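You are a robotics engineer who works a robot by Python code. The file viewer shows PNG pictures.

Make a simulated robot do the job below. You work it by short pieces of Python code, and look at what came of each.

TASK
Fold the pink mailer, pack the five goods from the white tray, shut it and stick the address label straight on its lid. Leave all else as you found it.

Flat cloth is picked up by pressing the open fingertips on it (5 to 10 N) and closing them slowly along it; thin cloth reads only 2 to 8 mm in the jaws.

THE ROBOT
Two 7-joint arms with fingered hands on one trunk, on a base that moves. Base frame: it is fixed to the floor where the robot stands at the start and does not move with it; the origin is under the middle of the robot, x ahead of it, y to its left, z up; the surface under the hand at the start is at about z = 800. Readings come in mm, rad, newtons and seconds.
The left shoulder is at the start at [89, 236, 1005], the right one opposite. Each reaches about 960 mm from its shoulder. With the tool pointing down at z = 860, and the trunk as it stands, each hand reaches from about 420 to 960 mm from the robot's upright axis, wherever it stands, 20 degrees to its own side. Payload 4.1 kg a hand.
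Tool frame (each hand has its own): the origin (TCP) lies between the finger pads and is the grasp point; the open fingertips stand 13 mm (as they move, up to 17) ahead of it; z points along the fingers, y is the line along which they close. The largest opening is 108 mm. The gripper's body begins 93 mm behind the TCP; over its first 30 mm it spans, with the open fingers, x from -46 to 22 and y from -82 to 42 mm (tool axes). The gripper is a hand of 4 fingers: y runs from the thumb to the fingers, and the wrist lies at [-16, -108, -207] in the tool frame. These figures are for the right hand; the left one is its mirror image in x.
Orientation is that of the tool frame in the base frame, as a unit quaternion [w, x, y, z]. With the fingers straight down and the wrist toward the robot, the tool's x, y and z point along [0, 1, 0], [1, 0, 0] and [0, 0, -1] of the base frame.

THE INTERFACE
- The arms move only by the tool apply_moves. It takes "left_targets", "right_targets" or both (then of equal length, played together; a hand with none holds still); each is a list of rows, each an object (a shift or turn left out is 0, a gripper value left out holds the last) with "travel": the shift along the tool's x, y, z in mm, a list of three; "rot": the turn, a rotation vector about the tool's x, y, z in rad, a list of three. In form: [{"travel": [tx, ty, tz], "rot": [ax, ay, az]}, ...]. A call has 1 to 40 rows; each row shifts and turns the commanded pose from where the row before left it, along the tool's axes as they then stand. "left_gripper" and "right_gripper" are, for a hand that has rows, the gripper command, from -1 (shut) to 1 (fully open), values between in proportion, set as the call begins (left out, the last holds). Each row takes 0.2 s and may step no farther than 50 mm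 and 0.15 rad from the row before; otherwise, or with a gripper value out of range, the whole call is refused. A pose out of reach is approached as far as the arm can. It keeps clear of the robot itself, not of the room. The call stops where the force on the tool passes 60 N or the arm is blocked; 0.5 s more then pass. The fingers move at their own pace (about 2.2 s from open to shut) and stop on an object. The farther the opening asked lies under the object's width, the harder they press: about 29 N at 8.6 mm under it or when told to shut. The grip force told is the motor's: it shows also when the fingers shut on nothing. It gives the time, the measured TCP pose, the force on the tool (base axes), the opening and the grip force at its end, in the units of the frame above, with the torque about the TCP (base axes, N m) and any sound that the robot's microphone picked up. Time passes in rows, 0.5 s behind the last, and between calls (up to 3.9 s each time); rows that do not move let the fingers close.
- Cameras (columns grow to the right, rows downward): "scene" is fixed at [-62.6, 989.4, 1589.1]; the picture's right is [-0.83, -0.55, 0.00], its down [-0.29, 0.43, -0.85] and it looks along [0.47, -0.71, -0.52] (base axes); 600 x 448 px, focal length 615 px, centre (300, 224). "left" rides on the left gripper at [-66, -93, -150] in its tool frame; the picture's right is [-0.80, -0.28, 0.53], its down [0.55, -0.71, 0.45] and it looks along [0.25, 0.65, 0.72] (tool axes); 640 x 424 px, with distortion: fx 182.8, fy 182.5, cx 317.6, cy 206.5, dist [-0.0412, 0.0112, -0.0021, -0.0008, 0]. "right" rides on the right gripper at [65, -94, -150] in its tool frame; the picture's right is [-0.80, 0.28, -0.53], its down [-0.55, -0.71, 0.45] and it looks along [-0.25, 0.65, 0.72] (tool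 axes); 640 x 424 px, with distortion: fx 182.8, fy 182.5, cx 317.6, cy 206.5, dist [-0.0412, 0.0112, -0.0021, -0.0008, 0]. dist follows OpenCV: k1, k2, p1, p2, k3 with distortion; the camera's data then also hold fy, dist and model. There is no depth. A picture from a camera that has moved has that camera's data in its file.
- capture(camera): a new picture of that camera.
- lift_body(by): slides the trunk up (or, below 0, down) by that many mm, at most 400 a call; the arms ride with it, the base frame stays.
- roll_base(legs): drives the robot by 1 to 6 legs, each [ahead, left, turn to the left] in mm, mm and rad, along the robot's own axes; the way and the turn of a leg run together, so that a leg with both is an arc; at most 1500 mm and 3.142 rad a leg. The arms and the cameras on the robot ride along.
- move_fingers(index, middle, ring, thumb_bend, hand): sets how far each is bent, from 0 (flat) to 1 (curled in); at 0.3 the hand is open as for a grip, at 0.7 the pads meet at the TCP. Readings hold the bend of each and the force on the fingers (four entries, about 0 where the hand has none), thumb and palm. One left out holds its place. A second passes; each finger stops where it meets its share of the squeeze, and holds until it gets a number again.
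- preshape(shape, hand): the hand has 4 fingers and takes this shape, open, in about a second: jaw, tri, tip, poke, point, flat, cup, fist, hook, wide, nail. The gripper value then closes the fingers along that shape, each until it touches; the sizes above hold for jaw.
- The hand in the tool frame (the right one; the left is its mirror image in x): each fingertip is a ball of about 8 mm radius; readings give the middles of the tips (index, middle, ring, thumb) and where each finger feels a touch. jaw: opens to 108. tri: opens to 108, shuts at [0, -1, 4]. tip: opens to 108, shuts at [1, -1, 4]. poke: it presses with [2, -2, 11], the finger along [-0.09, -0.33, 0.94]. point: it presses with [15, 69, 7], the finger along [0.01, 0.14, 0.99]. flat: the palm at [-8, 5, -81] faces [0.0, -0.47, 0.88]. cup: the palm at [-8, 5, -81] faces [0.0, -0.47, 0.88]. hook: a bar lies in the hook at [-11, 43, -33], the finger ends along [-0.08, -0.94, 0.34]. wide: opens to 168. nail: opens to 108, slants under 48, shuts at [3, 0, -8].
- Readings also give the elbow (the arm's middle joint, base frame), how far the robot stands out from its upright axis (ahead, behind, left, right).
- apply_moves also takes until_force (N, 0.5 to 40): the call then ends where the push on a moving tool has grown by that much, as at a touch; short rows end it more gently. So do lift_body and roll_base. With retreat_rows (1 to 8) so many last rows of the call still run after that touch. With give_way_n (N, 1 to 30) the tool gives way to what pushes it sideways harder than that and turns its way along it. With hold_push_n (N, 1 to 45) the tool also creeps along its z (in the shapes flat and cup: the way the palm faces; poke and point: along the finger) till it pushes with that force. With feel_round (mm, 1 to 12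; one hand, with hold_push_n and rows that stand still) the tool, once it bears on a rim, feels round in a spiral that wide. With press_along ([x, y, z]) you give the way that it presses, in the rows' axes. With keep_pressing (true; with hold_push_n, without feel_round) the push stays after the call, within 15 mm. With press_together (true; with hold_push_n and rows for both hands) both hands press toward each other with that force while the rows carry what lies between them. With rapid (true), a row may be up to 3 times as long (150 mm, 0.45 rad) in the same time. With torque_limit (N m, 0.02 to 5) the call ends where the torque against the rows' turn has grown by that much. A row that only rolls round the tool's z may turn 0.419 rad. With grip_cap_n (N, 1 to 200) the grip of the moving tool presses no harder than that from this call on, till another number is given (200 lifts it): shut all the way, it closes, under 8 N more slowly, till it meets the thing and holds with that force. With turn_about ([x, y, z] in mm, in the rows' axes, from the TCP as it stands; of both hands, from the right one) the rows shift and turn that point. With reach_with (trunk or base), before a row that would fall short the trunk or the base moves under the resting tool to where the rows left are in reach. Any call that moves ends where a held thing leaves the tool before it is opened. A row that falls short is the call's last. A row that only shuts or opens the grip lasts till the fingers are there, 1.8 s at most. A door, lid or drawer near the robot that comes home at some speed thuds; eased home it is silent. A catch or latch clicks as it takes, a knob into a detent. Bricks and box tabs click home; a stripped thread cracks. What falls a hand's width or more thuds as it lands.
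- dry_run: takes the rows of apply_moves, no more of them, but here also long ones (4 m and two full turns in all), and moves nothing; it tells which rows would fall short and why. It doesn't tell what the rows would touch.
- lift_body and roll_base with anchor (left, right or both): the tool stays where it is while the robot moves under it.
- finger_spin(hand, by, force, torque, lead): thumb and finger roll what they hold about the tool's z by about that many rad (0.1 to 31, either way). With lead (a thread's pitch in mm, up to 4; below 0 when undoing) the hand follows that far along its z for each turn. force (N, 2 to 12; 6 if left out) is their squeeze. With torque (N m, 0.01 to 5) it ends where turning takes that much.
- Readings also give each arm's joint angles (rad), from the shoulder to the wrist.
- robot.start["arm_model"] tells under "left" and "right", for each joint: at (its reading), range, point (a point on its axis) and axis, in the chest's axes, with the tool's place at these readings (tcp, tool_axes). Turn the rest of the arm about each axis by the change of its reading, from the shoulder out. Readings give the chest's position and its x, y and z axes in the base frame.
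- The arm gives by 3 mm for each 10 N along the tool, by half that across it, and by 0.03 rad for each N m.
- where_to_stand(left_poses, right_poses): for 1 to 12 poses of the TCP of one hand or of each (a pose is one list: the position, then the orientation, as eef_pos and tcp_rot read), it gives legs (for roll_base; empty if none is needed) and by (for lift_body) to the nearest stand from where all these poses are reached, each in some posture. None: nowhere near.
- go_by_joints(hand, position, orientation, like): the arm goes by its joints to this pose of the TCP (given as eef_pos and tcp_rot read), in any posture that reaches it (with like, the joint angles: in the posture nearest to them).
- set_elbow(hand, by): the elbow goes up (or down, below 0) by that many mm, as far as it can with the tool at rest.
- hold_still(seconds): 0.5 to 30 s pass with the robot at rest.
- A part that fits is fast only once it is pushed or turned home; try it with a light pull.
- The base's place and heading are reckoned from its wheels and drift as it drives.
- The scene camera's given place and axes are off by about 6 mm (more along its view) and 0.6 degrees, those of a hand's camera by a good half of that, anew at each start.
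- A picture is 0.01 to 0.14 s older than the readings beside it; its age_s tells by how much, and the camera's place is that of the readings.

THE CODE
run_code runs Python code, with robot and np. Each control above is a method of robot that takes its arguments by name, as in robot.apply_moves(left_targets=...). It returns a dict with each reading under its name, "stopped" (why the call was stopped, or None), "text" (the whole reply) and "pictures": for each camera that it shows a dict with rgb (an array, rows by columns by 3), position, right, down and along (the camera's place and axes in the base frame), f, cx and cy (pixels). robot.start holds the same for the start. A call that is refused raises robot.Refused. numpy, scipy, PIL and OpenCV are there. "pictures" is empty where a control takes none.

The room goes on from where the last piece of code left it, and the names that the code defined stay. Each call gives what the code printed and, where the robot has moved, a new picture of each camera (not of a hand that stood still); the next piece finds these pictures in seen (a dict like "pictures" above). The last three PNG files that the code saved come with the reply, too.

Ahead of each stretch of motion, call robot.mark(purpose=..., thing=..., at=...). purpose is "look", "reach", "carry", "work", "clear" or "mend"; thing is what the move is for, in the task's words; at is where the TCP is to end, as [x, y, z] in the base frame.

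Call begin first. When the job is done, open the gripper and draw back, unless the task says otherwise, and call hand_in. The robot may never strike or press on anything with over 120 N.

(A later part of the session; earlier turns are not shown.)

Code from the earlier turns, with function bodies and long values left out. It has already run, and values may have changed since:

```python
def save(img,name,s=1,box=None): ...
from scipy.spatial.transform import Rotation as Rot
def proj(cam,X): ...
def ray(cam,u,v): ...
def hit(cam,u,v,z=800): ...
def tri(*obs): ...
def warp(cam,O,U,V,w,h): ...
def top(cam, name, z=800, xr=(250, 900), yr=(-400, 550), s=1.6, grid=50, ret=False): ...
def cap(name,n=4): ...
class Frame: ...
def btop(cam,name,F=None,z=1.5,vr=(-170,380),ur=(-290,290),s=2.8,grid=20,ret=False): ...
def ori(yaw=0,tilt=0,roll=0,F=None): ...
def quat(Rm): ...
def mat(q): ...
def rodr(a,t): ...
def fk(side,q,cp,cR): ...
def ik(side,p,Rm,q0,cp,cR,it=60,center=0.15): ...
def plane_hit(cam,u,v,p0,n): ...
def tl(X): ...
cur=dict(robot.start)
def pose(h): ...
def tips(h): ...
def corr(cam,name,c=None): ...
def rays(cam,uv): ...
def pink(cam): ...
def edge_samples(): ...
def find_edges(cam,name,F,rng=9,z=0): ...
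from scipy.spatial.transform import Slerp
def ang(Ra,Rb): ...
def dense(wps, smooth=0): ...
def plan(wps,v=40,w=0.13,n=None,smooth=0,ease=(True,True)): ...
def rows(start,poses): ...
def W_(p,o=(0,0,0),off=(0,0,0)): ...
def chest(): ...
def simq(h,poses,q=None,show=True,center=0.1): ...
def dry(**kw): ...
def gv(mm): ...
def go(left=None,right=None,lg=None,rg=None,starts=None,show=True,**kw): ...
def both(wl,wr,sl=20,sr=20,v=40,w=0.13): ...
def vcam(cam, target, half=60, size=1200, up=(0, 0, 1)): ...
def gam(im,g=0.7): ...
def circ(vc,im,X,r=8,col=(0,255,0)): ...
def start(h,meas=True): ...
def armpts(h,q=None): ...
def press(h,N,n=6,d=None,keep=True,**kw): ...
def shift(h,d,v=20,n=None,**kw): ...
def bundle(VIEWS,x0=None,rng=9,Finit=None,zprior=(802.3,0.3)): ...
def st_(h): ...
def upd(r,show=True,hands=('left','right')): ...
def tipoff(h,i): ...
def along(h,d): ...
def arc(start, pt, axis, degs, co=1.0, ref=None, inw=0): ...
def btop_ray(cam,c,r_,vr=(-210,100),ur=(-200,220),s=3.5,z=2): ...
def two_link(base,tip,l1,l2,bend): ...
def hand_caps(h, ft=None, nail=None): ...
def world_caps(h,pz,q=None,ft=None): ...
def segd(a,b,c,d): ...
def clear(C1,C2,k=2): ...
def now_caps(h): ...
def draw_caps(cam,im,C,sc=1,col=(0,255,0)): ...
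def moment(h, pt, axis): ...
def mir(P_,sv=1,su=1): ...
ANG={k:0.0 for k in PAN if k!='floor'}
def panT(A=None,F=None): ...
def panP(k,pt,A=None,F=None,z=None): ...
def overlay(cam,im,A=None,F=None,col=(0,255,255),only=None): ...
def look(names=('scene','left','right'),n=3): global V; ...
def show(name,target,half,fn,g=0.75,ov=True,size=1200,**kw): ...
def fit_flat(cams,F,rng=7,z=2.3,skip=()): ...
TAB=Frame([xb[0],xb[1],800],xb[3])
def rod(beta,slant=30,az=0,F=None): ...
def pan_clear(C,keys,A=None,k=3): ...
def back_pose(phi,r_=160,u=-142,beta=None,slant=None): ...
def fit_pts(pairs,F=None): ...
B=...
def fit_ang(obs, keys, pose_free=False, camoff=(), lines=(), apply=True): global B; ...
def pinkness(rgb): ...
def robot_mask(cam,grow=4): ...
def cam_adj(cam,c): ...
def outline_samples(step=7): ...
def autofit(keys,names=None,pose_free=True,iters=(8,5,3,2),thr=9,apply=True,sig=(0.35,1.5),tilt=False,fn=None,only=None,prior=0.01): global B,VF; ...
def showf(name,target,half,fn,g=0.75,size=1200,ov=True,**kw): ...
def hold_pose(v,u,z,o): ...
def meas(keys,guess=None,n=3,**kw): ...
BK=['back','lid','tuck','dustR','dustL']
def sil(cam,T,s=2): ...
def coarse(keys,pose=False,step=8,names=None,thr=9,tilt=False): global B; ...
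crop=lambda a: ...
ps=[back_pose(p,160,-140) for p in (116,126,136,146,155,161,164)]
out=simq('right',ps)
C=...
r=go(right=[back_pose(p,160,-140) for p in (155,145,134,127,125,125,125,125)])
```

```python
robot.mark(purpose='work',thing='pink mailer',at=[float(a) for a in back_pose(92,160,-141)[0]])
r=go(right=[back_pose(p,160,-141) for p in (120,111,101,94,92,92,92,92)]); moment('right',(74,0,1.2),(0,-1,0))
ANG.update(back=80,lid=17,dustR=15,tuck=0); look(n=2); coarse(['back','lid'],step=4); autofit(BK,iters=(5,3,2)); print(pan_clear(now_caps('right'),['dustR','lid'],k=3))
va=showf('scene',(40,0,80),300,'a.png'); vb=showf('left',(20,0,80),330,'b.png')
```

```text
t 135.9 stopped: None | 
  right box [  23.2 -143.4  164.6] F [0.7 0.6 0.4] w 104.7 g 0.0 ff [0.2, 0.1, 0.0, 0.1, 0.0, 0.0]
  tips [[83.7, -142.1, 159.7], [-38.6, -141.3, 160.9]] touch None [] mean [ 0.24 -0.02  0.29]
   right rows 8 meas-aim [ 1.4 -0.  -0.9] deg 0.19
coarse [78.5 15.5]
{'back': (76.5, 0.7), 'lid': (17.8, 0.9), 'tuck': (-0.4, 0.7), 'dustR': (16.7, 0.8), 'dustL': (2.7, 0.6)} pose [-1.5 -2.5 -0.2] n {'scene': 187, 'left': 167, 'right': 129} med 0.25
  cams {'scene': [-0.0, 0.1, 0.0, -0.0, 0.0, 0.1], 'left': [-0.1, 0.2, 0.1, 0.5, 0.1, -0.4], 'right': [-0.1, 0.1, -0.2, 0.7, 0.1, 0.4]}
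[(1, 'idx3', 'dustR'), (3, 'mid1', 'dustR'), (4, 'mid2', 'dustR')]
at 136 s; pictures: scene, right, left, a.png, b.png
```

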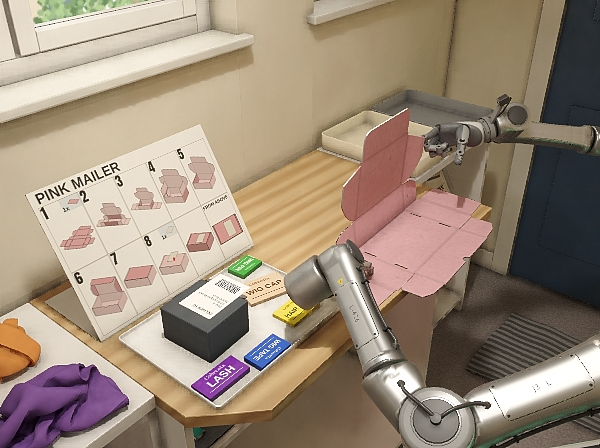

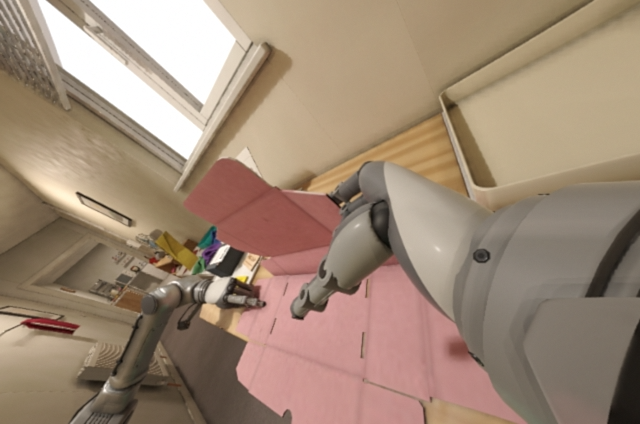

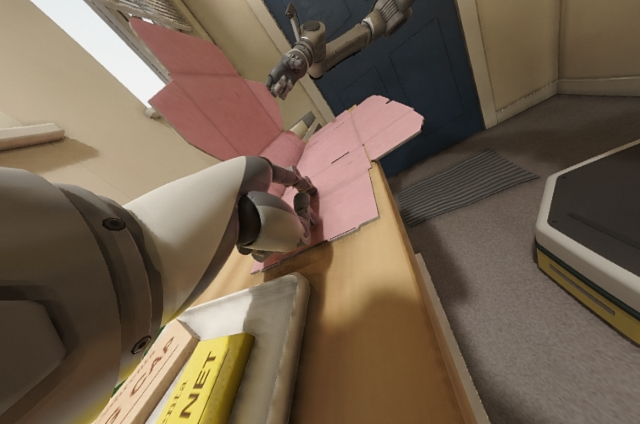

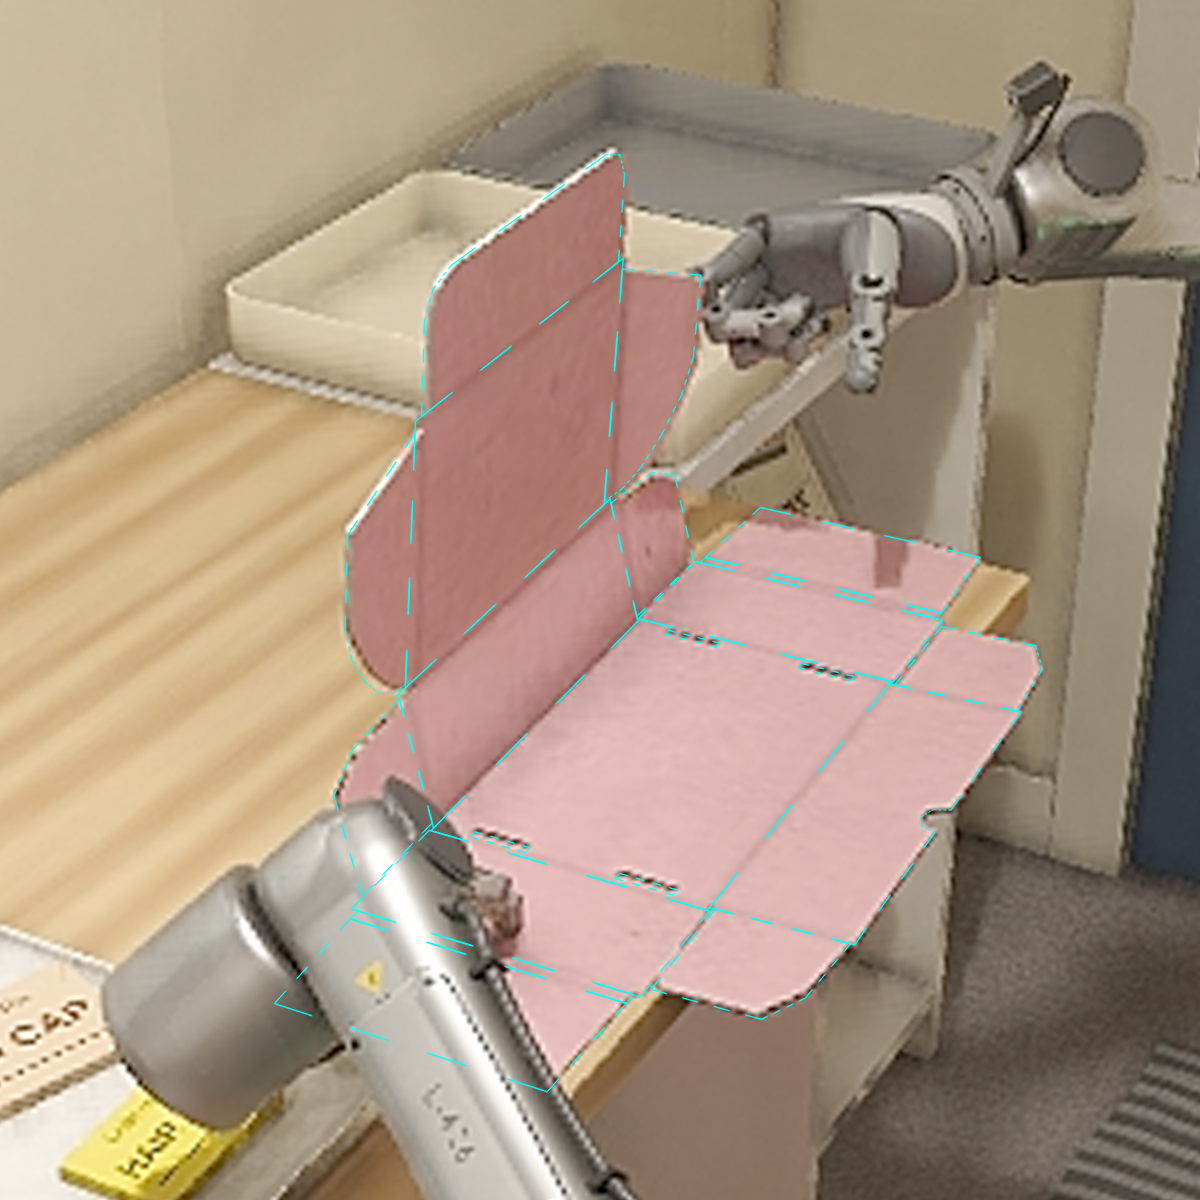

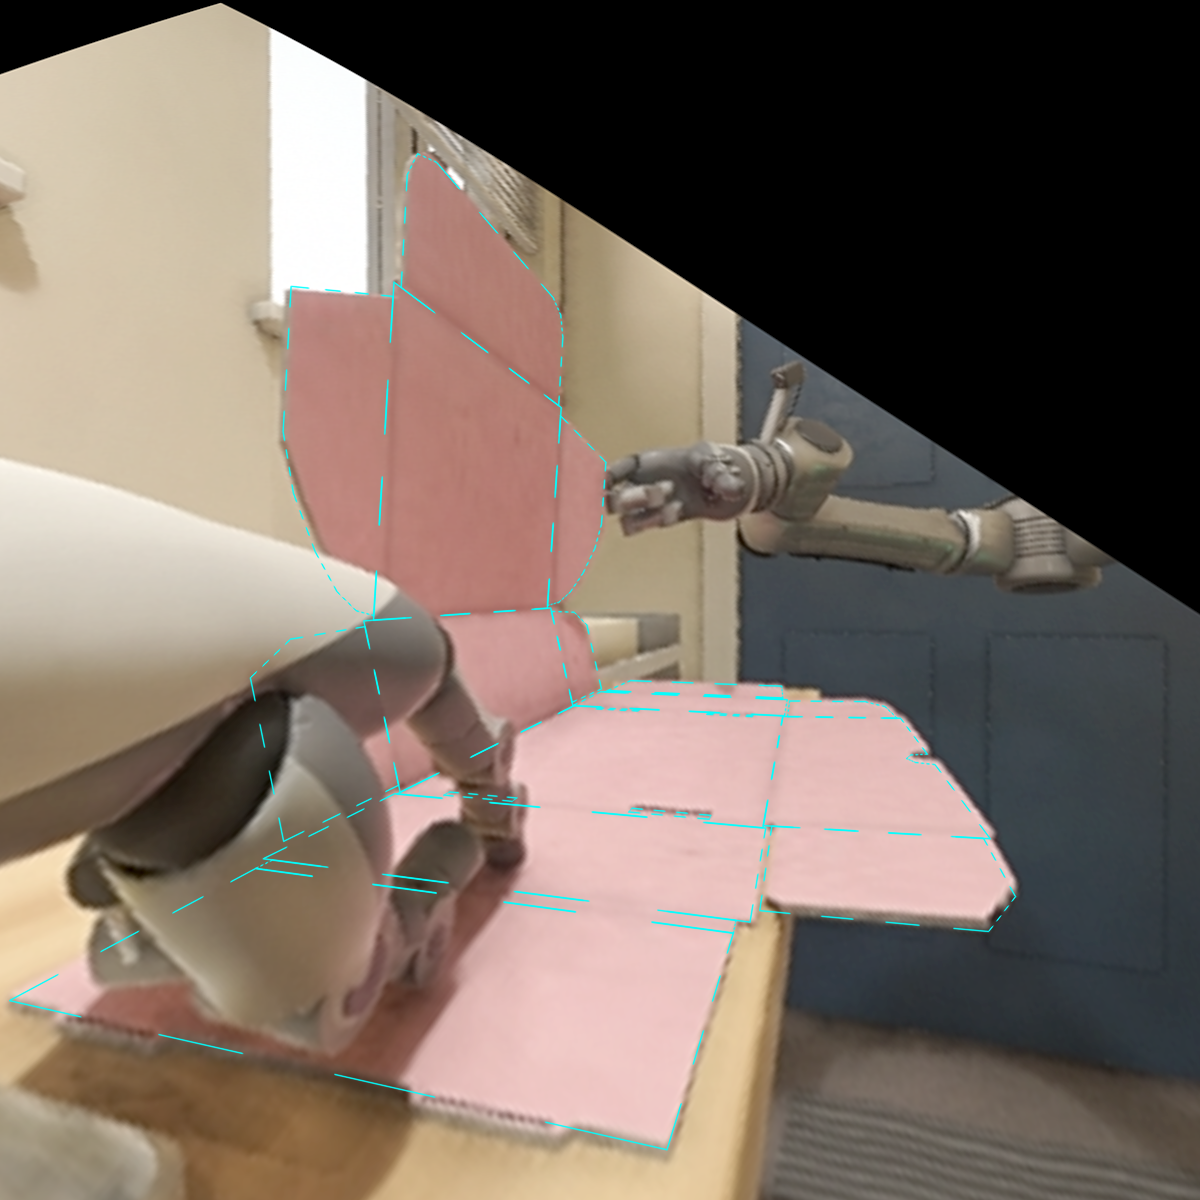

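```python
def hand_caps(h,ft=None,nail=None):
    m=np.array([1,1,1.]) if h=='right' else np.array([-1,1,1.])
    ft=np.array(cur[h+'_fingertips'] if ft is None else ft,float)*m; C=[]
    for i,(nm,b) in enumerate([('idx',(13,29,-84)),('mid',(-10,31,-86)),('ring',(-34,27,-86))]):
        b=np.array(b,float); d=ft[i]-b; n=np.array([0,d[2],-d[1]]); D=np.linalg.norm(d)
        l2=46 if D>80 else (44 if D>60 else 40)
        pip=two_link(b,ft[i],49,l2,n); dip=two_link(pip,ft[i],27,21,n)
        C+=[(b,pip,11,nm+'1'),(pip,dip,9.5,nm+'2'),(dip,ft[i],8,nm+'3')]
    b=np.array([0,-24,-100.]); D=np.linalg.norm(ft[3]-b)
    mp=np.array([-2,-42,-55.]) if D<100 else b+(ft[3]-b)*0.45+[0,-3,0]
    ip=two_link(mp,ft[3],34,24,np.array([0,-1,0.3]))
    if ft[3][1]>15: mp=np.array([2,-20,-50.]); ip=np.array([7,9,-33.])
    C+=[(b,mp,16,'th1'),(mp,ip,11,'th2'),(ip,ft[3],9,'th3')]
    for x in(10,-12,-34): C.append((np.array([x,24,-92.]),np.array([x*0.5-8,-45,-128.]),17,'palm'))
    C+=[(np.array([-16,-50,-132.]),np.array([-16,-75,-163.]),40,'flange'),(np.array([62,-94,-152.]),np.array([35,-80,-160.]),20,'cam')]
    return [(a*m,b*m,r,n) for a,b,r,n in C]
PTR=np.array([15,70.5,-1.5]); FT_POINT_R=np.array([[15,70.5,-1.5],[-10.5,-7.5,-60],[-27,-11,-68],[11,36,-31]])
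def table_clear(C,k=2):
    # table as a slab in TAB frame
    o=[]
    for a,b,r_,n in C:
        X=TAB.inv(np.linspace(a,b,7)); d=np.maximum(0,np.c_[-191-X[:,0],-267-X[:,1],X[:,2]]); d[:,2]=np.maximum(d[:,2],-45-X[:,2])
        dd=np.linalg.norm(d,axis=1); dd=np.where(dd==0,X[:,2],dd); o.append((round(dd.min()-r_),n))
    return sorted(o)[:k]
def front_c(th,r_=57,u=98,off=9.2):
    t=np.radians(th); return np.array([-74,u,1.15])+r_*np.array([-np.cos(t),0,np.sin(t)])+off*np.array([-np.sin(t),0,-np.cos(t)])
CL=now_caps('left'); r0=pose('right')
opts={'tilt':lambda th:ori(15,np.interp(th,[0,60,138],[68,55,28]),0),
      'side45':lambda th:rod(0,np.interp(th,[0,60,138],[15,25,48]),-45),
      'side60':lambda th:rod(0,np.interp(th,[0,60,138],[15,25,48]),-60),
      'mix':lambda th:rod(-35,np.interp(th,[0,60,138],[18,30,55]),-60)}
for nm,f in opts.items():
    ths=[-15,0,30,60,90,115,138]; P=[W_(front_c(t),f(t),PTR) for t in ths]
    pre=W_(front_c(-15)+[-60,-20,0],f(0),PTR); ps=plan([r0,(r0[0]+B.R@[-10,-60,0],r0[1]),(B.P(-200,-150,90),r0[1]),pre,P[0]],smooth=30)
    o=simq('right',ps,show=False); q=o[-1][0]; print(nm,'approach rows',len(ps),'err %.1f mg %.2f'%(max(x[1] for x in o),min(x[2] for x in o)))
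    for t,pz in zip(ths,P):
        q,err,mg,pts=ik('right',pz[0],pz[1],q,*chest()); C=world_caps('right',pz,q,FT_POINT_R); C_=[c for c in C if c[3]!='idx3']
        print('  ',t,round(err,1),round(mg,2),np.round(q,2),np.round(pts[3]),table_clear(C,1),pan_clear(C_,['front','eFL','floor'],dict(ANG,front=max(t,0)),1),clear(C,CL,1))
```

```text
tilt approach rows 22 err 250.7 mg 0.03
   -15 250.7 0.03 [-0.35 -0.09 -0.42  2.11 -2.83  0.   -2.97] [-283. -286.  627.] [(35, 'idx3')] [(3, 'idx2', 'front')] [(137, 'idx3', 'idx3')]
   0 256.4 0.03 [-0.36 -0.1  -0.43  2.16 -2.83  0.05 -2.97] [-285. -284.  628.] [(39, 'idx3')] [(-9, 'idx2', 'front')] [(138, 'idx3', 'idx3')]
   30 288.6 0.03 [-0.33 -0.13 -0.44  2.36 -2.83  0.42 -2.97] [-274. -273.  627.] [(41, 'idx3')] [(-2, 'idx2', 'front')] [(136, 'idx3', 'idx3')]
   60 310.9 0.03 [-0.18 -0.15 -0.42  2.48 -2.83  0.82 -2.97] [-221. -269.  619.] [(45, 'idx3')] [(5, 'idx2', 'front')] [(122, 'idx3', 'idx2')]
   90 294.3 0.03 [ 0.13 -0.06 -0.4   2.48 -2.83  1.31 -2.97] [-107. -303.  620.] [(50, 'idx3')] [(11, 'idx2', 'front')] [(104, 'idx3', 'idx2')]
   115 0.0 0.22 [ 2.25  0.28 -2.12  2.29 -2.61  1.5  -0.45] [ 142. -235. 1235.] [(48, 'th2')] [(15, 'idx2', 'front')] [(88, 'idx3', 'idx2')]
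   138 0.0 0.28 [ 2.05  0.54 -1.91  2.23 -2.57  1.38 -0.86] [ 175. -347. 1203.] [(37, 'th2')] [(18, 'idx2', 'front')] [(75, 'idx3', 'idx2')]
side45 approach rows 18 err 214.7 mg 0.03
   -15 214.7 0.03 [-1.   -0.37 -0.7   2.19 -2.83  0.33 -2.81] [-427. -143.  761.] [(35, 'idx3')] [(6, 'idx2', 'front')] [(137, 'idx3', 'idx3')]
   0 226.6 0.03 [-1.06 -0.37 -0.75  2.22 -2.83  0.35 -2.84] [-439. -136.  777.] [(39, 'idx3')] [(-7, 'idx2', 'front')] [(138, 'idx3', 'idx3')]
   30 274.4 0.03 [-1.12 -0.37 -0.89  2.33 -2.83  0.49 -2.91] [-448. -128.  795.] [(41, 'idx3')] [(-1, 'idx2', 'front')] [(136, 'idx3', 'idx3')]
   60 369.3 0.03 [-1.12 -0.37 -0.99  2.45 -2.83  0.7  -2.88] [-448. -126.  798.] [(45, 'idx3')] [(5, 'idx2', 'front')] [(122, 'idx3', 'idx2')]
   90 0.0 0.4 [ 2.24  0.21 -1.88  2.11 -2.18  1.49  0.58] [ 137. -208. 1228.] [(50, 'idx3')] [(9, 'idx2', 'front')] [(104, 'idx3', 'idx2')]
   115 0.0 0.49 [ 2.2   0.3  -1.86  2.03 -2.11  1.4   0.33] [ 149. -243. 1228.] [(49, 'idx3')] [(13, 'idx2', 'front')] [(88, 'idx3', 'idx2')]
   138 0.0 0.58 [ 2.14  0.35 -1.83  1.93 -2.05  1.37  0.11] [ 163. -266. 1214.] [(38, 'idx3')] [(16, 'idx2', 'front')] [(75, 'idx3', 'idx2')]
side60 approach rows 18 err 291.1 mg 0.03
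   -15 291.1 0.03 [-1.12 -0.37 -0.85  2.01 -2.8  -0.08 -2.97] [-448. -129.  795.] [(35, 'idx3')] [(7, 'idx2', 'front')] [(137, 'idx3', 'idx3')]
   0 286.1 0.03 [-1.12 -0.37 -0.89  2.03 -2.82 -0.07 -2.97] [-448. -128.  795.] [(39, 'idx3')] [(-6, 'idx2', 'front')] [(138, 'idx3', 'idx3')]
   30 318.0 0.03 [-1.12 -0.37 -1.02  2.12 -2.83  0.03 -2.97] [-448. -125.  798.] [(41, 'idx3')] [(1, 'idx2', 'front')] [(136, 'idx3', 'idx3')]
   60 409.7 0.03 [-1.12 -0.37 -1.14  2.23 -2.83  0.17 -2.97] [-449. -123.  801.] [(45, 'idx3')] [(8, 'idx2', 'front')] [(122, 'idx3', 'idx2')]
   90 562.0 0.03 [-1.12 -0.37 -1.27  2.39 -2.83  0.4  -2.97] [-449. -121.  805.] [(50, 'idx3')] [(13, 'idx2', 'front')] [(104, 'idx3', 'idx2')]
   115 0.0 0.22 [ 1.95  0.25 -1.61  1.83 -2.1   1.79  0.22] [ 191. -248. 1144.] [(49, 'idx3')] [(16, 'idx2', 'front')] [(88, 'idx3', 'idx2')]
   138 0.0 0.56 [ 2.18  0.21 -1.86  1.72 -1.83  1.44  0.17] [ 151. -214. 1208.] [(38, 'idx3')] [(17, 'idx2', 'front')] [(75, 'idx3', 'idx2')]
mix approach rows 18 err 83.9 mg 0.03
   -15 83.9 0.03 [-0.66 -0.37 -0.55  1.95 -2.83 -0.15 -2.97] [-350. -169.  690.] [(35, 'idx3')] [(6, 'idx2', 'front')] [(137, 'idx3', 'idx3')]
   0 95.4 0.03 [-0.69 -0.37 -0.58  2.   -2.83 -0.12 -2.97] [-359. -166.  697.] [(39, 'idx3')] [(-9, 'idx2', 'front')] [(138, 'idx3', 'idx3')]
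   30 188.0 0.03 [-0.88 -0.37 -0.68  2.16 -2.83  0.11 -2.97] [-404. -151.  735.] [(41, 'idx3')] [(-2, 'idx2', 'front')] [(136, 'idx3', 'idx3')]
   60 327.4 0.03 [-1.11 -0.37 -0.86  2.33 -2.83  0.37 -2.97] [-447. -129.  793.] [(45, 'idx3')] [(5, 'idx2', 'front')] [(122, 'idx3', 'idx2')]
   90 518.7 0.03 [-1.12 -0.37 -0.98  2.48 -2.83  0.85 -2.97] [-448. -126.  797.] [(50, 'idx3')] [(11, 'idx2', 'front')] [(104, 'idx3', 'idx2')]
   115 0.0 0.46 [ 2.25  0.15 -1.98  2.05 -2.19  1.52  0.12] [ 133. -187. 1220.] [(49, 'idx3')] [(15, 'idx2', 'front')] [(88, 'idx3', 'idx2')]
   138 0.0 0.52 [ 2.19  0.25 -1.94  1.99 -2.16  1.44 -0.11] [ 151. -227. 1217.] [(37, 'ring1')] [(17, 'idx2', 'front')] [(75, 'idx3', 'idx2')]
at 136 s; pictures: none, as the robot has not moved
```

```python
THN=np.array([-1.4,-28.2,-9.]); FT_NAIL40=np.array([[0.4,26.5,-8.2],[-8.7,-3.4,-50.9],[-27.4,-7.3,-60.2],[-1.4,-28.2,-9]])
for yaw in (0,15,30):
    f=lambda th:ori(yaw,np.interp(th,[0,60,138],[27,22,15]),0)
    ths=[-8,0,30,60,90,115,138]; P=[W_(front_c(t,57,96),f(t),THN) for t in ths]
    pre=W_(front_c(-8,57,96)+[-45,-10,8],f(0),THN)
    ps=plan([r0,(r0[0]+B.R@[-5,-45,0],r0[1]),(B.P(-130,-120,140),Slerp([0,1],Rot.from_matrix([r0[1],pre[1]]))(0.45).as_matrix()),pre,P[0]],smooth=30)
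    o=simq('right',ps,show=False); q=o[-1][0]; print(yaw,'approach rows',len(ps),'err %.1f mg %.2f'%(max(x[1] for x in o),min(x[2] for x in o)))
    for t,pz in zip(ths,P):
        q,err,mg,pts=ik('right',pz[0],pz[1],q,*chest()); C=world_caps('right',pz,q,FT_NAIL40); C_=[c for c in C if c[3]!='th3']
        print('  ',t,round(err,1),round(mg,2),np.round(q,2),np.round(pts[3]),table_clear(C,1),pan_clear(C_,['front','eFL','floor'],dict(ANG,front=max(t,0)),2),clear(C,CL,1))
    r=robot.dry_run(right_targets=rows(r0,ps+P[1:])); print(r['text'])
```

```text
0 approach rows 15 err 7.2 mg 0.03
   -8 0.0 0.49 [ 2.16  0.25 -1.97  2.03 -2.26  1.44 -0.65] [ 158. -232. 1207.] [(0, 'idx3')] [(-2, 'idx3', 'front'), (-2, 'th2', 'front')] [(86, 'idx2', 'idx3')]
   0 0.0 0.48 [ 2.17  0.27 -1.96  2.03 -2.25  1.44 -0.66] [ 155. -235. 1213.] [(8, 'idx3')] [(-3, 'th2', 'front'), (6, 'idx3', 'front')] [(88, 'idx2', 'idx2')]
   30 0.0 0.48 [ 2.18  0.37 -1.89  2.03 -2.2   1.41 -0.79] [ 155. -270. 1228.] [(36, 'idx3')] [(5, 'th2', 'front'), (13, 'th1', 'front')] [(90, 'idx2', 'idx2')]
   60 0.0 0.53 [ 2.15  0.46 -1.83  1.98 -2.16  1.37 -0.95] [ 159. -306. 1230.] [(44, 'th3')] [(14, 'ring2', 'front'), (14, 'th2', 'front')] [(88, 'idx2', 'idx2')]
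   90 0.0 0.62 [ 2.1   0.52 -1.78  1.9  -2.13  1.32 -1.1 ] [ 166. -335. 1220.] [(49, 'th3')] [(12, 'ring2', 'front'), (14, 'mid2', 'front')] [(83, 'idx3', 'idx2')]
   115 0.0 0.7 [ 2.05  0.55 -1.76  1.81 -2.11  1.27 -1.22] [ 174. -349. 1205.] [(48, 'th3')] [(15, 'mid2', 'front'), (16, 'ring2', 'front')] [(76, 'idx3', 'idx2')]
   138 0.0 0.76 [ 2.    0.55 -1.75  1.73 -2.1   1.23 -1.29] [ 182. -355. 1189.] [(37, 'th3')] [(18, 'th2', 'front'), (20, 'mid2', 'front')] [(72, 'idx3', 'idx2')]
every row is in reach
right fingertips at the last pose, as now bent (base frame): [[441.0, -71.0, 857.0], [364.0, -77.0, 891.0], [357.0, -93.0, 900.0], [323.0, -71.0, 826.0]]
15 approach rows 15 err 0.0 mg 0.03
   -8 0.0 0.34 [ 2.08  0.38 -1.94  2.14 -2.52  1.36 -0.78] [ 175. -288. 1198.] [(0, 'idx3')] [(-3, 'th2', 'front'), (-2, 'idx3', 'front')] [(77, 'idx2', 'idx3')]
   0 0.0 0.36 [ 2.09  0.4  -1.92  2.15 -2.51  1.36 -0.79] [ 173. -291. 1203.] [(8, 'idx3')] [(-3, 'th2', 'front'), (6, 'idx3', 'eFL')] [(79, 'idx2', 'idx2')]
   30 0.0 0.37 [ 2.06  0.51 -1.81  2.14 -2.43  1.33 -0.97] [ 173. -333. 1207.] [(36, 'idx3')] [(4, 'th2', 'front'), (12, 'th1', 'front')] [(80, 'idx2', 'idx2')]
   60 0.0 0.44 [ 2.02  0.6  -1.72  2.08 -2.35  1.27 -1.15] [ 173. -368. 1203.] [(44, 'th3')] [(13, 'th2', 'front'), (17, 'th1', 'front')] [(78, 'idx2', 'idx2')]
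   90 0.0 0.54 [ 1.98  0.64 -1.68  1.97 -2.28  1.19 -1.32] [ 175. -391. 1192.] [(49, 'th3')] [(15, 'mid2', 'front'), (15, 'ring2', 'front')] [(72, 'idx2', 'idx2')]
   115 0.0 0.63 [ 1.94  0.66 -1.66  1.88 -2.23  1.13 -1.43] [ 180. -399. 1180.] [(48, 'th3')] [(15, 'mid2', 'front'), (17, 'mid3', 'front')] [(65, 'idx3', 'idx2')]
   138 0.0 0.67 [ 1.9   0.65 -1.66  1.79 -2.2   1.08 -1.52] [ 185. -401. 1167.] [(37, 'th3')] [(17, 'th2', 'front'), (20, 'mid2', 'front')] [(59, 'idx3', 'idx2')]
every row is in reach
right fingertips at the last pose, as now bent (base frame): [[439.0, -48.0, 857.0], [366.0, -73.0, 891.0], [364.0, -91.0, 900.0], [325.0, -79.0, 826.0]]
30 approach rows 15 err 0.0 mg 0.08
   -8 0.0 0.12 [ 1.68  0.66 -1.59  2.22 -2.74  1.28 -1.33] [ 202. -428. 1089.] [(1, 'idx3')] [(-5, 'th2', 'front'), (-2, 'idx3', 'eFL')] [(74, 'idx2', 'idx2')]
   0 0.0 0.14 [ 1.7   0.66 -1.58  2.23 -2.72  1.28 -1.34] [ 201. -429. 1095.] [(9, 'idx3')] [(-6, 'th2', 'front'), (6, 'idx3', 'eFL')] [(76, 'idx2', 'idx2')]
   30 0.0 0.28 [ 1.72  0.71 -1.51  2.2  -2.58  1.23 -1.43] [ 194. -440. 1111.] [(36, 'idx3')] [(1, 'th2', 'front'), (10, 'th1', 'front')] [(77, 'idx2', 'idx2')]
   60 0.0 0.4 [ 1.76  0.74 -1.48  2.12 -2.45  1.14 -1.54] [ 187. -448. 1128.] [(44, 'th3')] [(10, 'th2', 'front'), (15, 'th1', 'front')] [(72, 'idx2', 'idx2')]
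   90 0.0 0.51 [ 1.79  0.76 -1.5   2.   -2.33  1.04 -1.65] [ 182. -451. 1139.] [(49, 'th3')] [(14, 'mid2', 'front'), (16, 'mid3', 'front')] [(64, 'idx2', 'idx2')]
   115 0.0 0.61 [ 1.8   0.75 -1.54  1.89 -2.25  0.95 -1.74] [ 182. -448. 1142.] [(48, 'th3')] [(15, 'mid2', 'front'), (17, 'mid3', 'front')] [(56, 'idx3', 'idx2')]
   138 0.0 0.67 [ 1.8   0.73 -1.57  1.8  -2.19  0.88 -1.81] [ 186. -441. 1139.] [(37, 'th3')] [(15, 'th2', 'front'), (20, 'mid2', 'front')] [(47, 'idx3', 'idx2')]
every row is in reach
right fingertips at the last pose, as now bent (base frame): [[431.0, -26.0, 857.0], [367.0, -69.0, 891.0], [369.0, -87.0, 900.0], [329.0, -85.0, 826.0]]
at 136 s; pictures: scene
```

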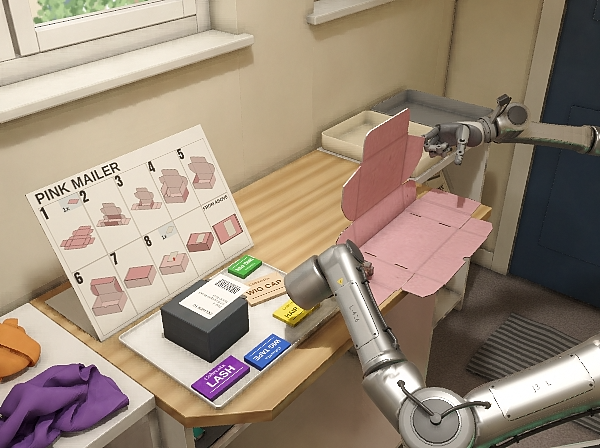

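```python
fo=lambda th:ori(0,np.interp(th,[0,60,138],[35,26,16]),0)
pre=W_((-172,94,-10),fo(0),THN); r0=pose('right')
wp=[r0,(r0[0]+B.R@[4,-48,0],r0[1]),(B.P(-120,-130,135),Slerp([0,1],Rot.from_matrix([r0[1],pre[1]]))(0.45).as_matrix()),(pre[0]+B.R@[-8,-25,40],pre[1]),pre]
ps=plan(wp,smooth=30); o=simq('right',ps); dry(right=ps)
bad=min(pan_clear(world_caps('right',pz,x[0],FT_NAIL40),['front','eFL','eFR','floor','outR','inR'],dict(ANG,front=4),1)[0][0] for pz,x in zip(ps,o)); print('clear',bad,len(ps))
if bad>3:
    robot.mark(purpose='reach',thing='pink mailer',at=[float(a) for a in pre[0]])
    r=go(right=ps,rg=40); print(cur['right_fingertips'],cur['right_joint angles'])
    ANG.update(back=62,lid=15,dustR=13); robot.hold_still(seconds=1); look(n=3); coarse(['back','lid'],step=4); autofit(BK+['front'],iters=(5,3,2)); print(TAB.inv(B.o),B.yaw-TAB.yaw)
    va=showf('scene',(20,0,60),300,'a.png'); vb=showf('left',(-110,90,10),130,'b.png'); vc_=showf('right',(-110,60,10),150,'c.png')
```

```text
right max err 48.1 min margin 0.03 q [ 2.26  0.08 -1.99  2.12 -2.22  1.6  -0.41] elbow [ 125. -164. 1212.] min elbow z 901
right hand would fall short: row 9, 10, 11, 12, 13, 14 (row 9: joint 4 at its end (1 is at the shoulder); short by 24.0 mm and 0.087 rad; another posture of the arm reaches the last pose; with reach_with the robot looks for a place from which the rows are in reach)
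right fingertips at the last pose, as now bent (base frame): [[298.0, -65.0, 831.0], [213.0, -70.0, 837.0], [203.0, -86.0, 843.0], [197.0, -66.0, 762.0]]
clear 7 15
t 138.8 stopped: None | right hand out of reach, approached as far as the arm can: row 9 (row 9: joint 4 at its end (1 is at the shoulder); short by 25.0 mm and 0.087 rad)
  right box [-129.   -74.5  108.8] F [-0.6 -0.1  0.8] w 39.7 g 0.0 ff [0.1, 0.1, 0.0, 0.1, 0.0, 0.0]
  tips [[-106.7, -80.1, 124.2], [-158.0, -76.8, 105.6]] touch None [] mean [0. 0. 0.]
   right rows 15 meas-aim [  14.7 -169.9  110. ] deg 33.18
[[1.2, 26.7, -7.3], [-9.5, -4.4, -50.8], [-27.4, -7.3, -60.2], [-1.3, -27.9, -8.6]] [0.757, 0.934, -0.206, 2.513, -2.344, 1.59, -1.714]
coarse [76.  16.8]
{'back': (75.1, 0.8), 'lid': (17.5, 1.0), 'tuck': (-0.1, 0.9), 'dustR': (24.9, 1.0), 'dustL': (2.3, 0.6), 'front': (1.9, 0.7)} pose [ 1.5 -0.5  0. ] n {'scene': 203, 'left': 184, 'right': 158} med 0.27
  cams {'scene': [0.0, -0.0, -0.0, -0.0, 0.0, 0.1], 'left': [-0.2, 0.0, 0.1, -0.1, 0.4, -0.2], 'right': [-0.0, 0.1, -0.2, 0.2, 0.2, -0.3]}
[-101.80523847   -0.59042072    0.        ] 2.3344861392902225
at 140 s; pictures: scene, right, left, a.png, b.png, c.png
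```

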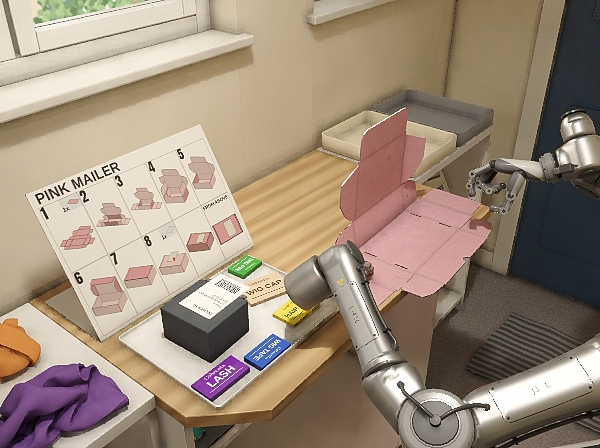

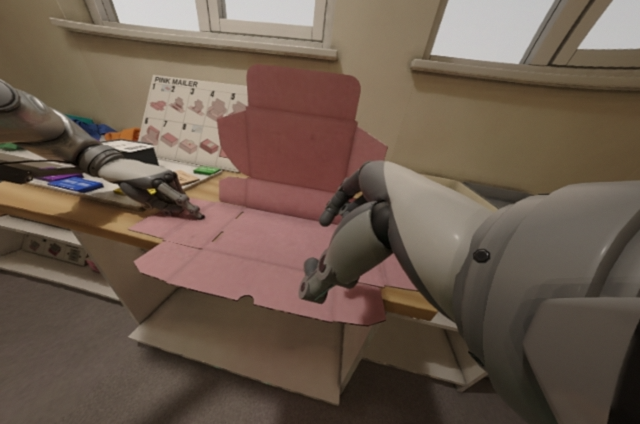

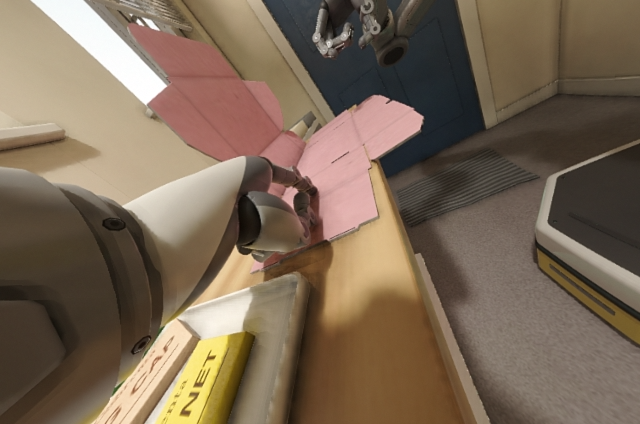

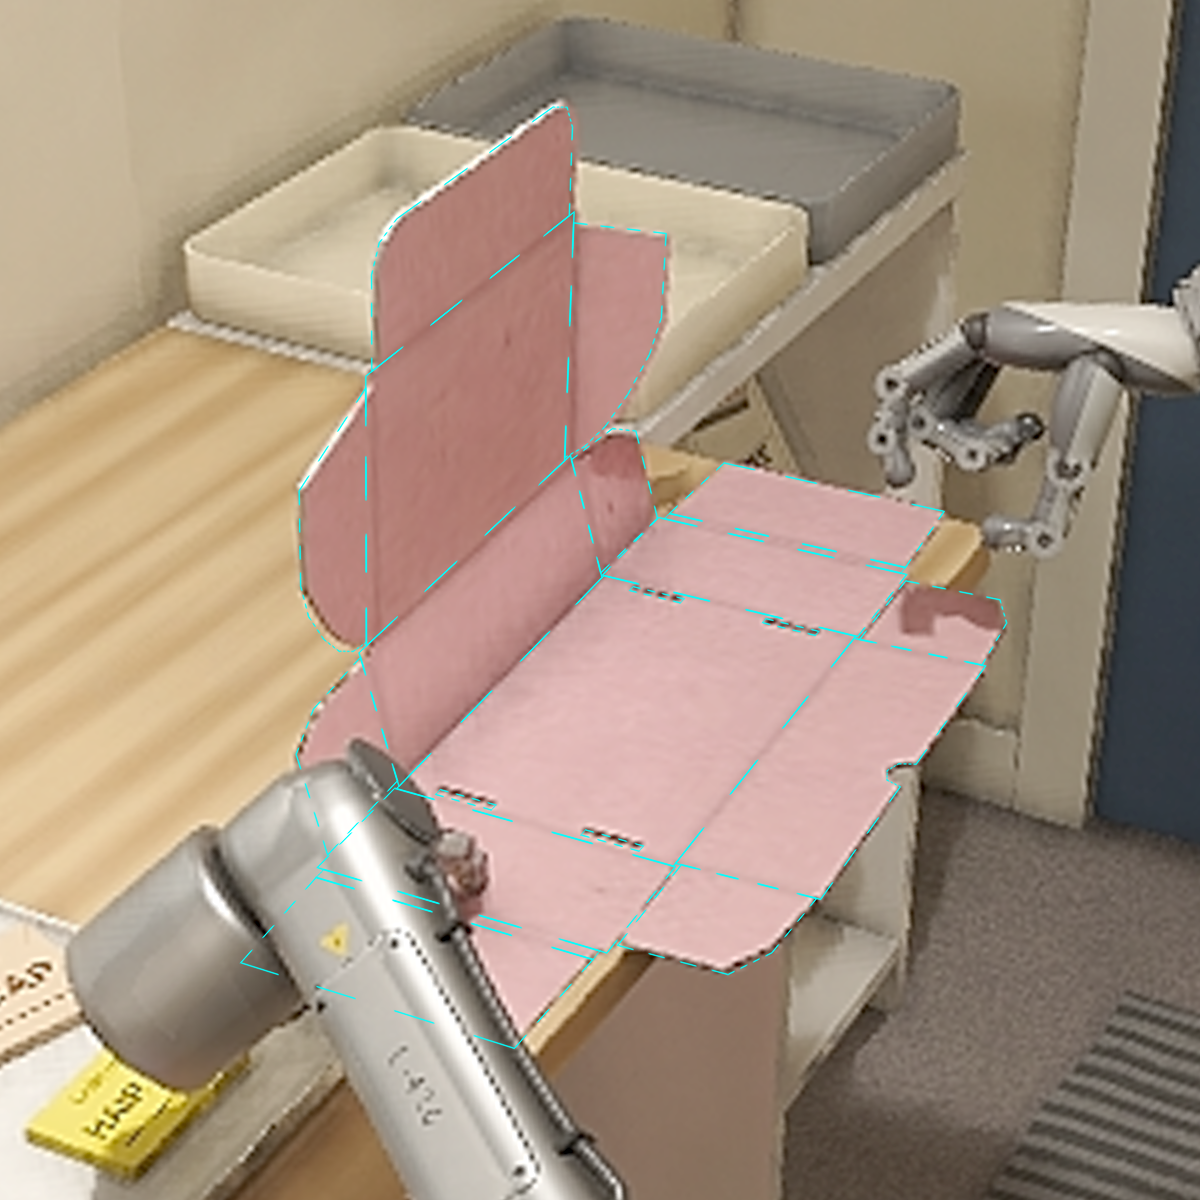

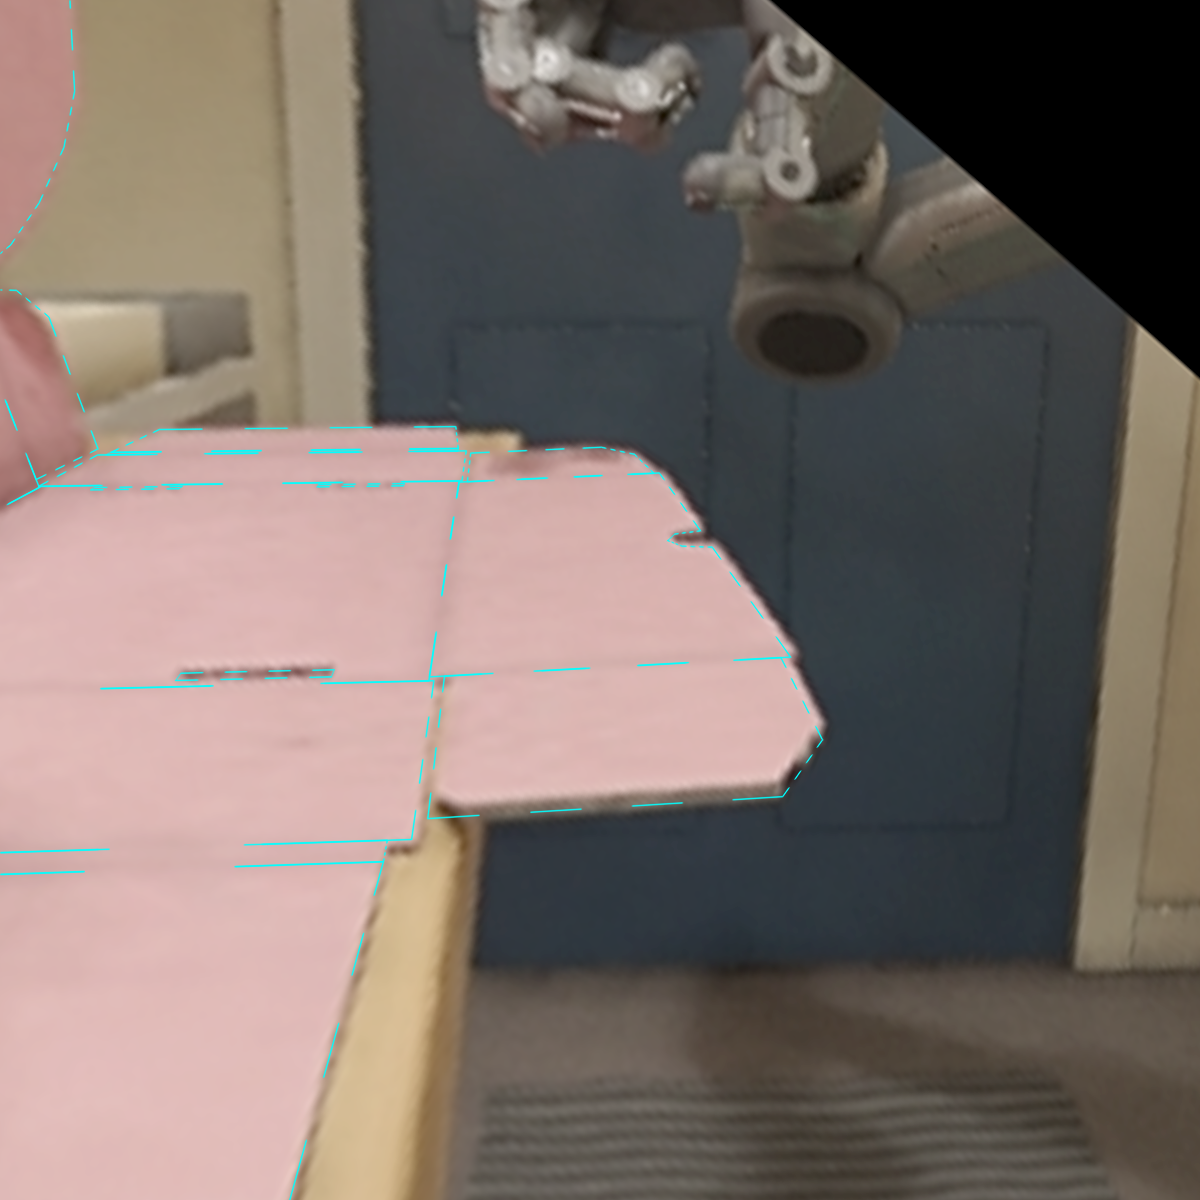

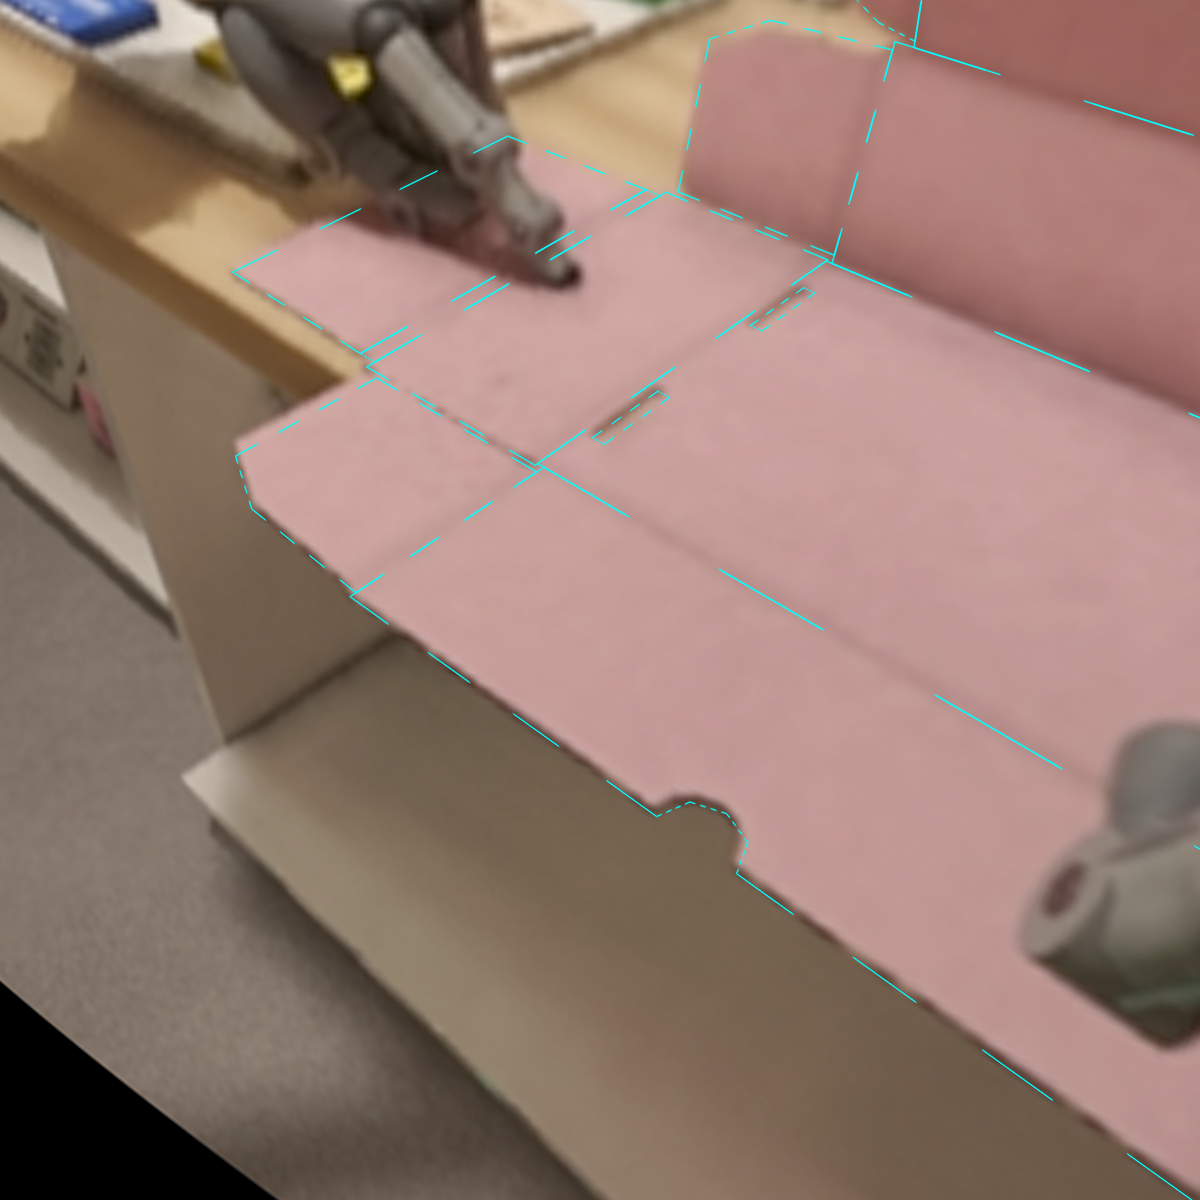

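```python
def reach_ok(**kw):
    r=robot.dry_run(**{h+'_targets':rows(pose(h),ps) for h,ps in kw.items() if ps is not None}); ok='every row is in reach' in r['text']
    if not ok: print('DRY:',r['text'][:400])
    return ok
def sgo(left=None,right=None,**kw):
    if not reach_ok(left=left,right=right): raise RuntimeError('not in reach')
    return go(left=left,right=right,**kw)
r0=pose('right'); print(np.round(B.R.T@r0[1],2))
for t1,v1,z1,t2 in [(15,-130,70,28),(10,-135,70,25),(5,-130,70,20)]:
    pre=W_((-168,94,-10),fo(0),THN)
    wp=[r0,W_((v1-25,0,z1),(0,t1,0),THN),W_((-168,78,25),(0,t2,0),THN),pre]
    ps=plan(wp,smooth=30,w=0.11); o=simq('right',ps); 
    print(len(ps),reach_ok(right=ps),min(pan_clear(world_caps('right',pz,x[0],FT_NAIL40),['front','eFL','eFR','floor','outR','inR'],ANG,1)[0][0] for pz,x in zip(ps,o)),max(x[0][3] for x in o))
```

```text
[[-0.08  0.94  0.35]
 [ 0.86 -0.11  0.49]
 [ 0.5   0.34 -0.8 ]]
right max err 8.3 min margin 0.03 q [ 2.19  0.15 -1.94  2.13 -2.26  1.67 -0.49] elbow [ 145. -191. 1198.] min elbow z 897
10 True 9 2.48327
right max err 6.5 min margin 0.03 q [ 2.21  0.14 -1.95  2.13 -2.26  1.65 -0.48] elbow [ 142. -187. 1201.] min elbow z 897
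11 True 9 2.48327
right max err 3.4 min margin 0.03 q [ 2.21  0.13 -1.96  2.12 -2.25  1.64 -0.47] elbow [ 140. -185. 1203.] min elbow z 897
12 True 9 2.48327
at 140 s; pictures: scene
```

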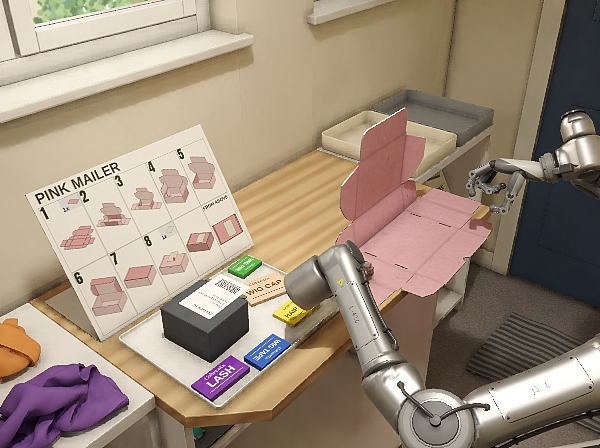

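```python
wp=[r0,W_((-160,0,70),(0,10,0),THN),W_((-168,78,25),(0,25,0),THN),pre]
ps=plan(wp,smooth=30,w=0.11)
robot.mark(purpose='reach',thing='pink mailer',at=[float(a) for a in pre[0]])
r=sgo(right=ps); print(cur['right_fingertips'],cur['right_joint angles'],cur['right_elbow'])
look(n=3); autofit(BK+['front'],iters=(5,3,2)); print(TAB.inv(B.o),B.yaw-TAB.yaw)
vb=showf('left',(-140,90,0),110,'b.png'); vc_=showf('right',(-130,90,0),110,'c.png')
```

```text
t 143.2 stopped: None | 
  right box [-138.7   94.8   -1.9] F [-0.7  0.9 -0.3] w 39.7 g 0.1 ff [0.1, 0.0, 0.1, 0.1, 0.1, 0.0]
  tips [[-121.0, 96.2, 19.4], [-166.5, 93.3, -10.8]] touch None [] mean [0. 0. 0.]
   right rows 11 meas-aim [ 1.  -0.6 -0.7] deg 0.37
[[1.2, 26.7, -7.3], [-9.5, -4.4, -50.8], [-27.4, -7.3, -60.2], [-1.3, -27.9, -8.6]] [1.792, 0.318, -1.625, 2.199, -2.55, 2.014, -0.901] [215.2, -292.6, 1092.8]
{'back': (74.7, 0.8), 'lid': (17.9, 1.1), 'tuck': (-0.3, 0.9), 'dustR': (25.0, 1.0), 'dustL': (2.5, 0.7), 'front': (4.0, 0.5)} pose [1.2 0.  0.1] n {'scene': 173, 'left': 179, 'right': 105} med 0.27
  cams {'scene': [0.0, -0.1, -0.1, -0.1, 0.0, 0.1], 'left': [-0.2, 0.0, -0.1, -0.5, 0.7, 0.4], 'right': [0.0, 0.1, -0.1, -0.3, 1.1, -0.9]}
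[-100.59080617   -0.53514294    0.        ] 2.4275609689956417
at 143 s; pictures: scene, right, b.png, c.png
```

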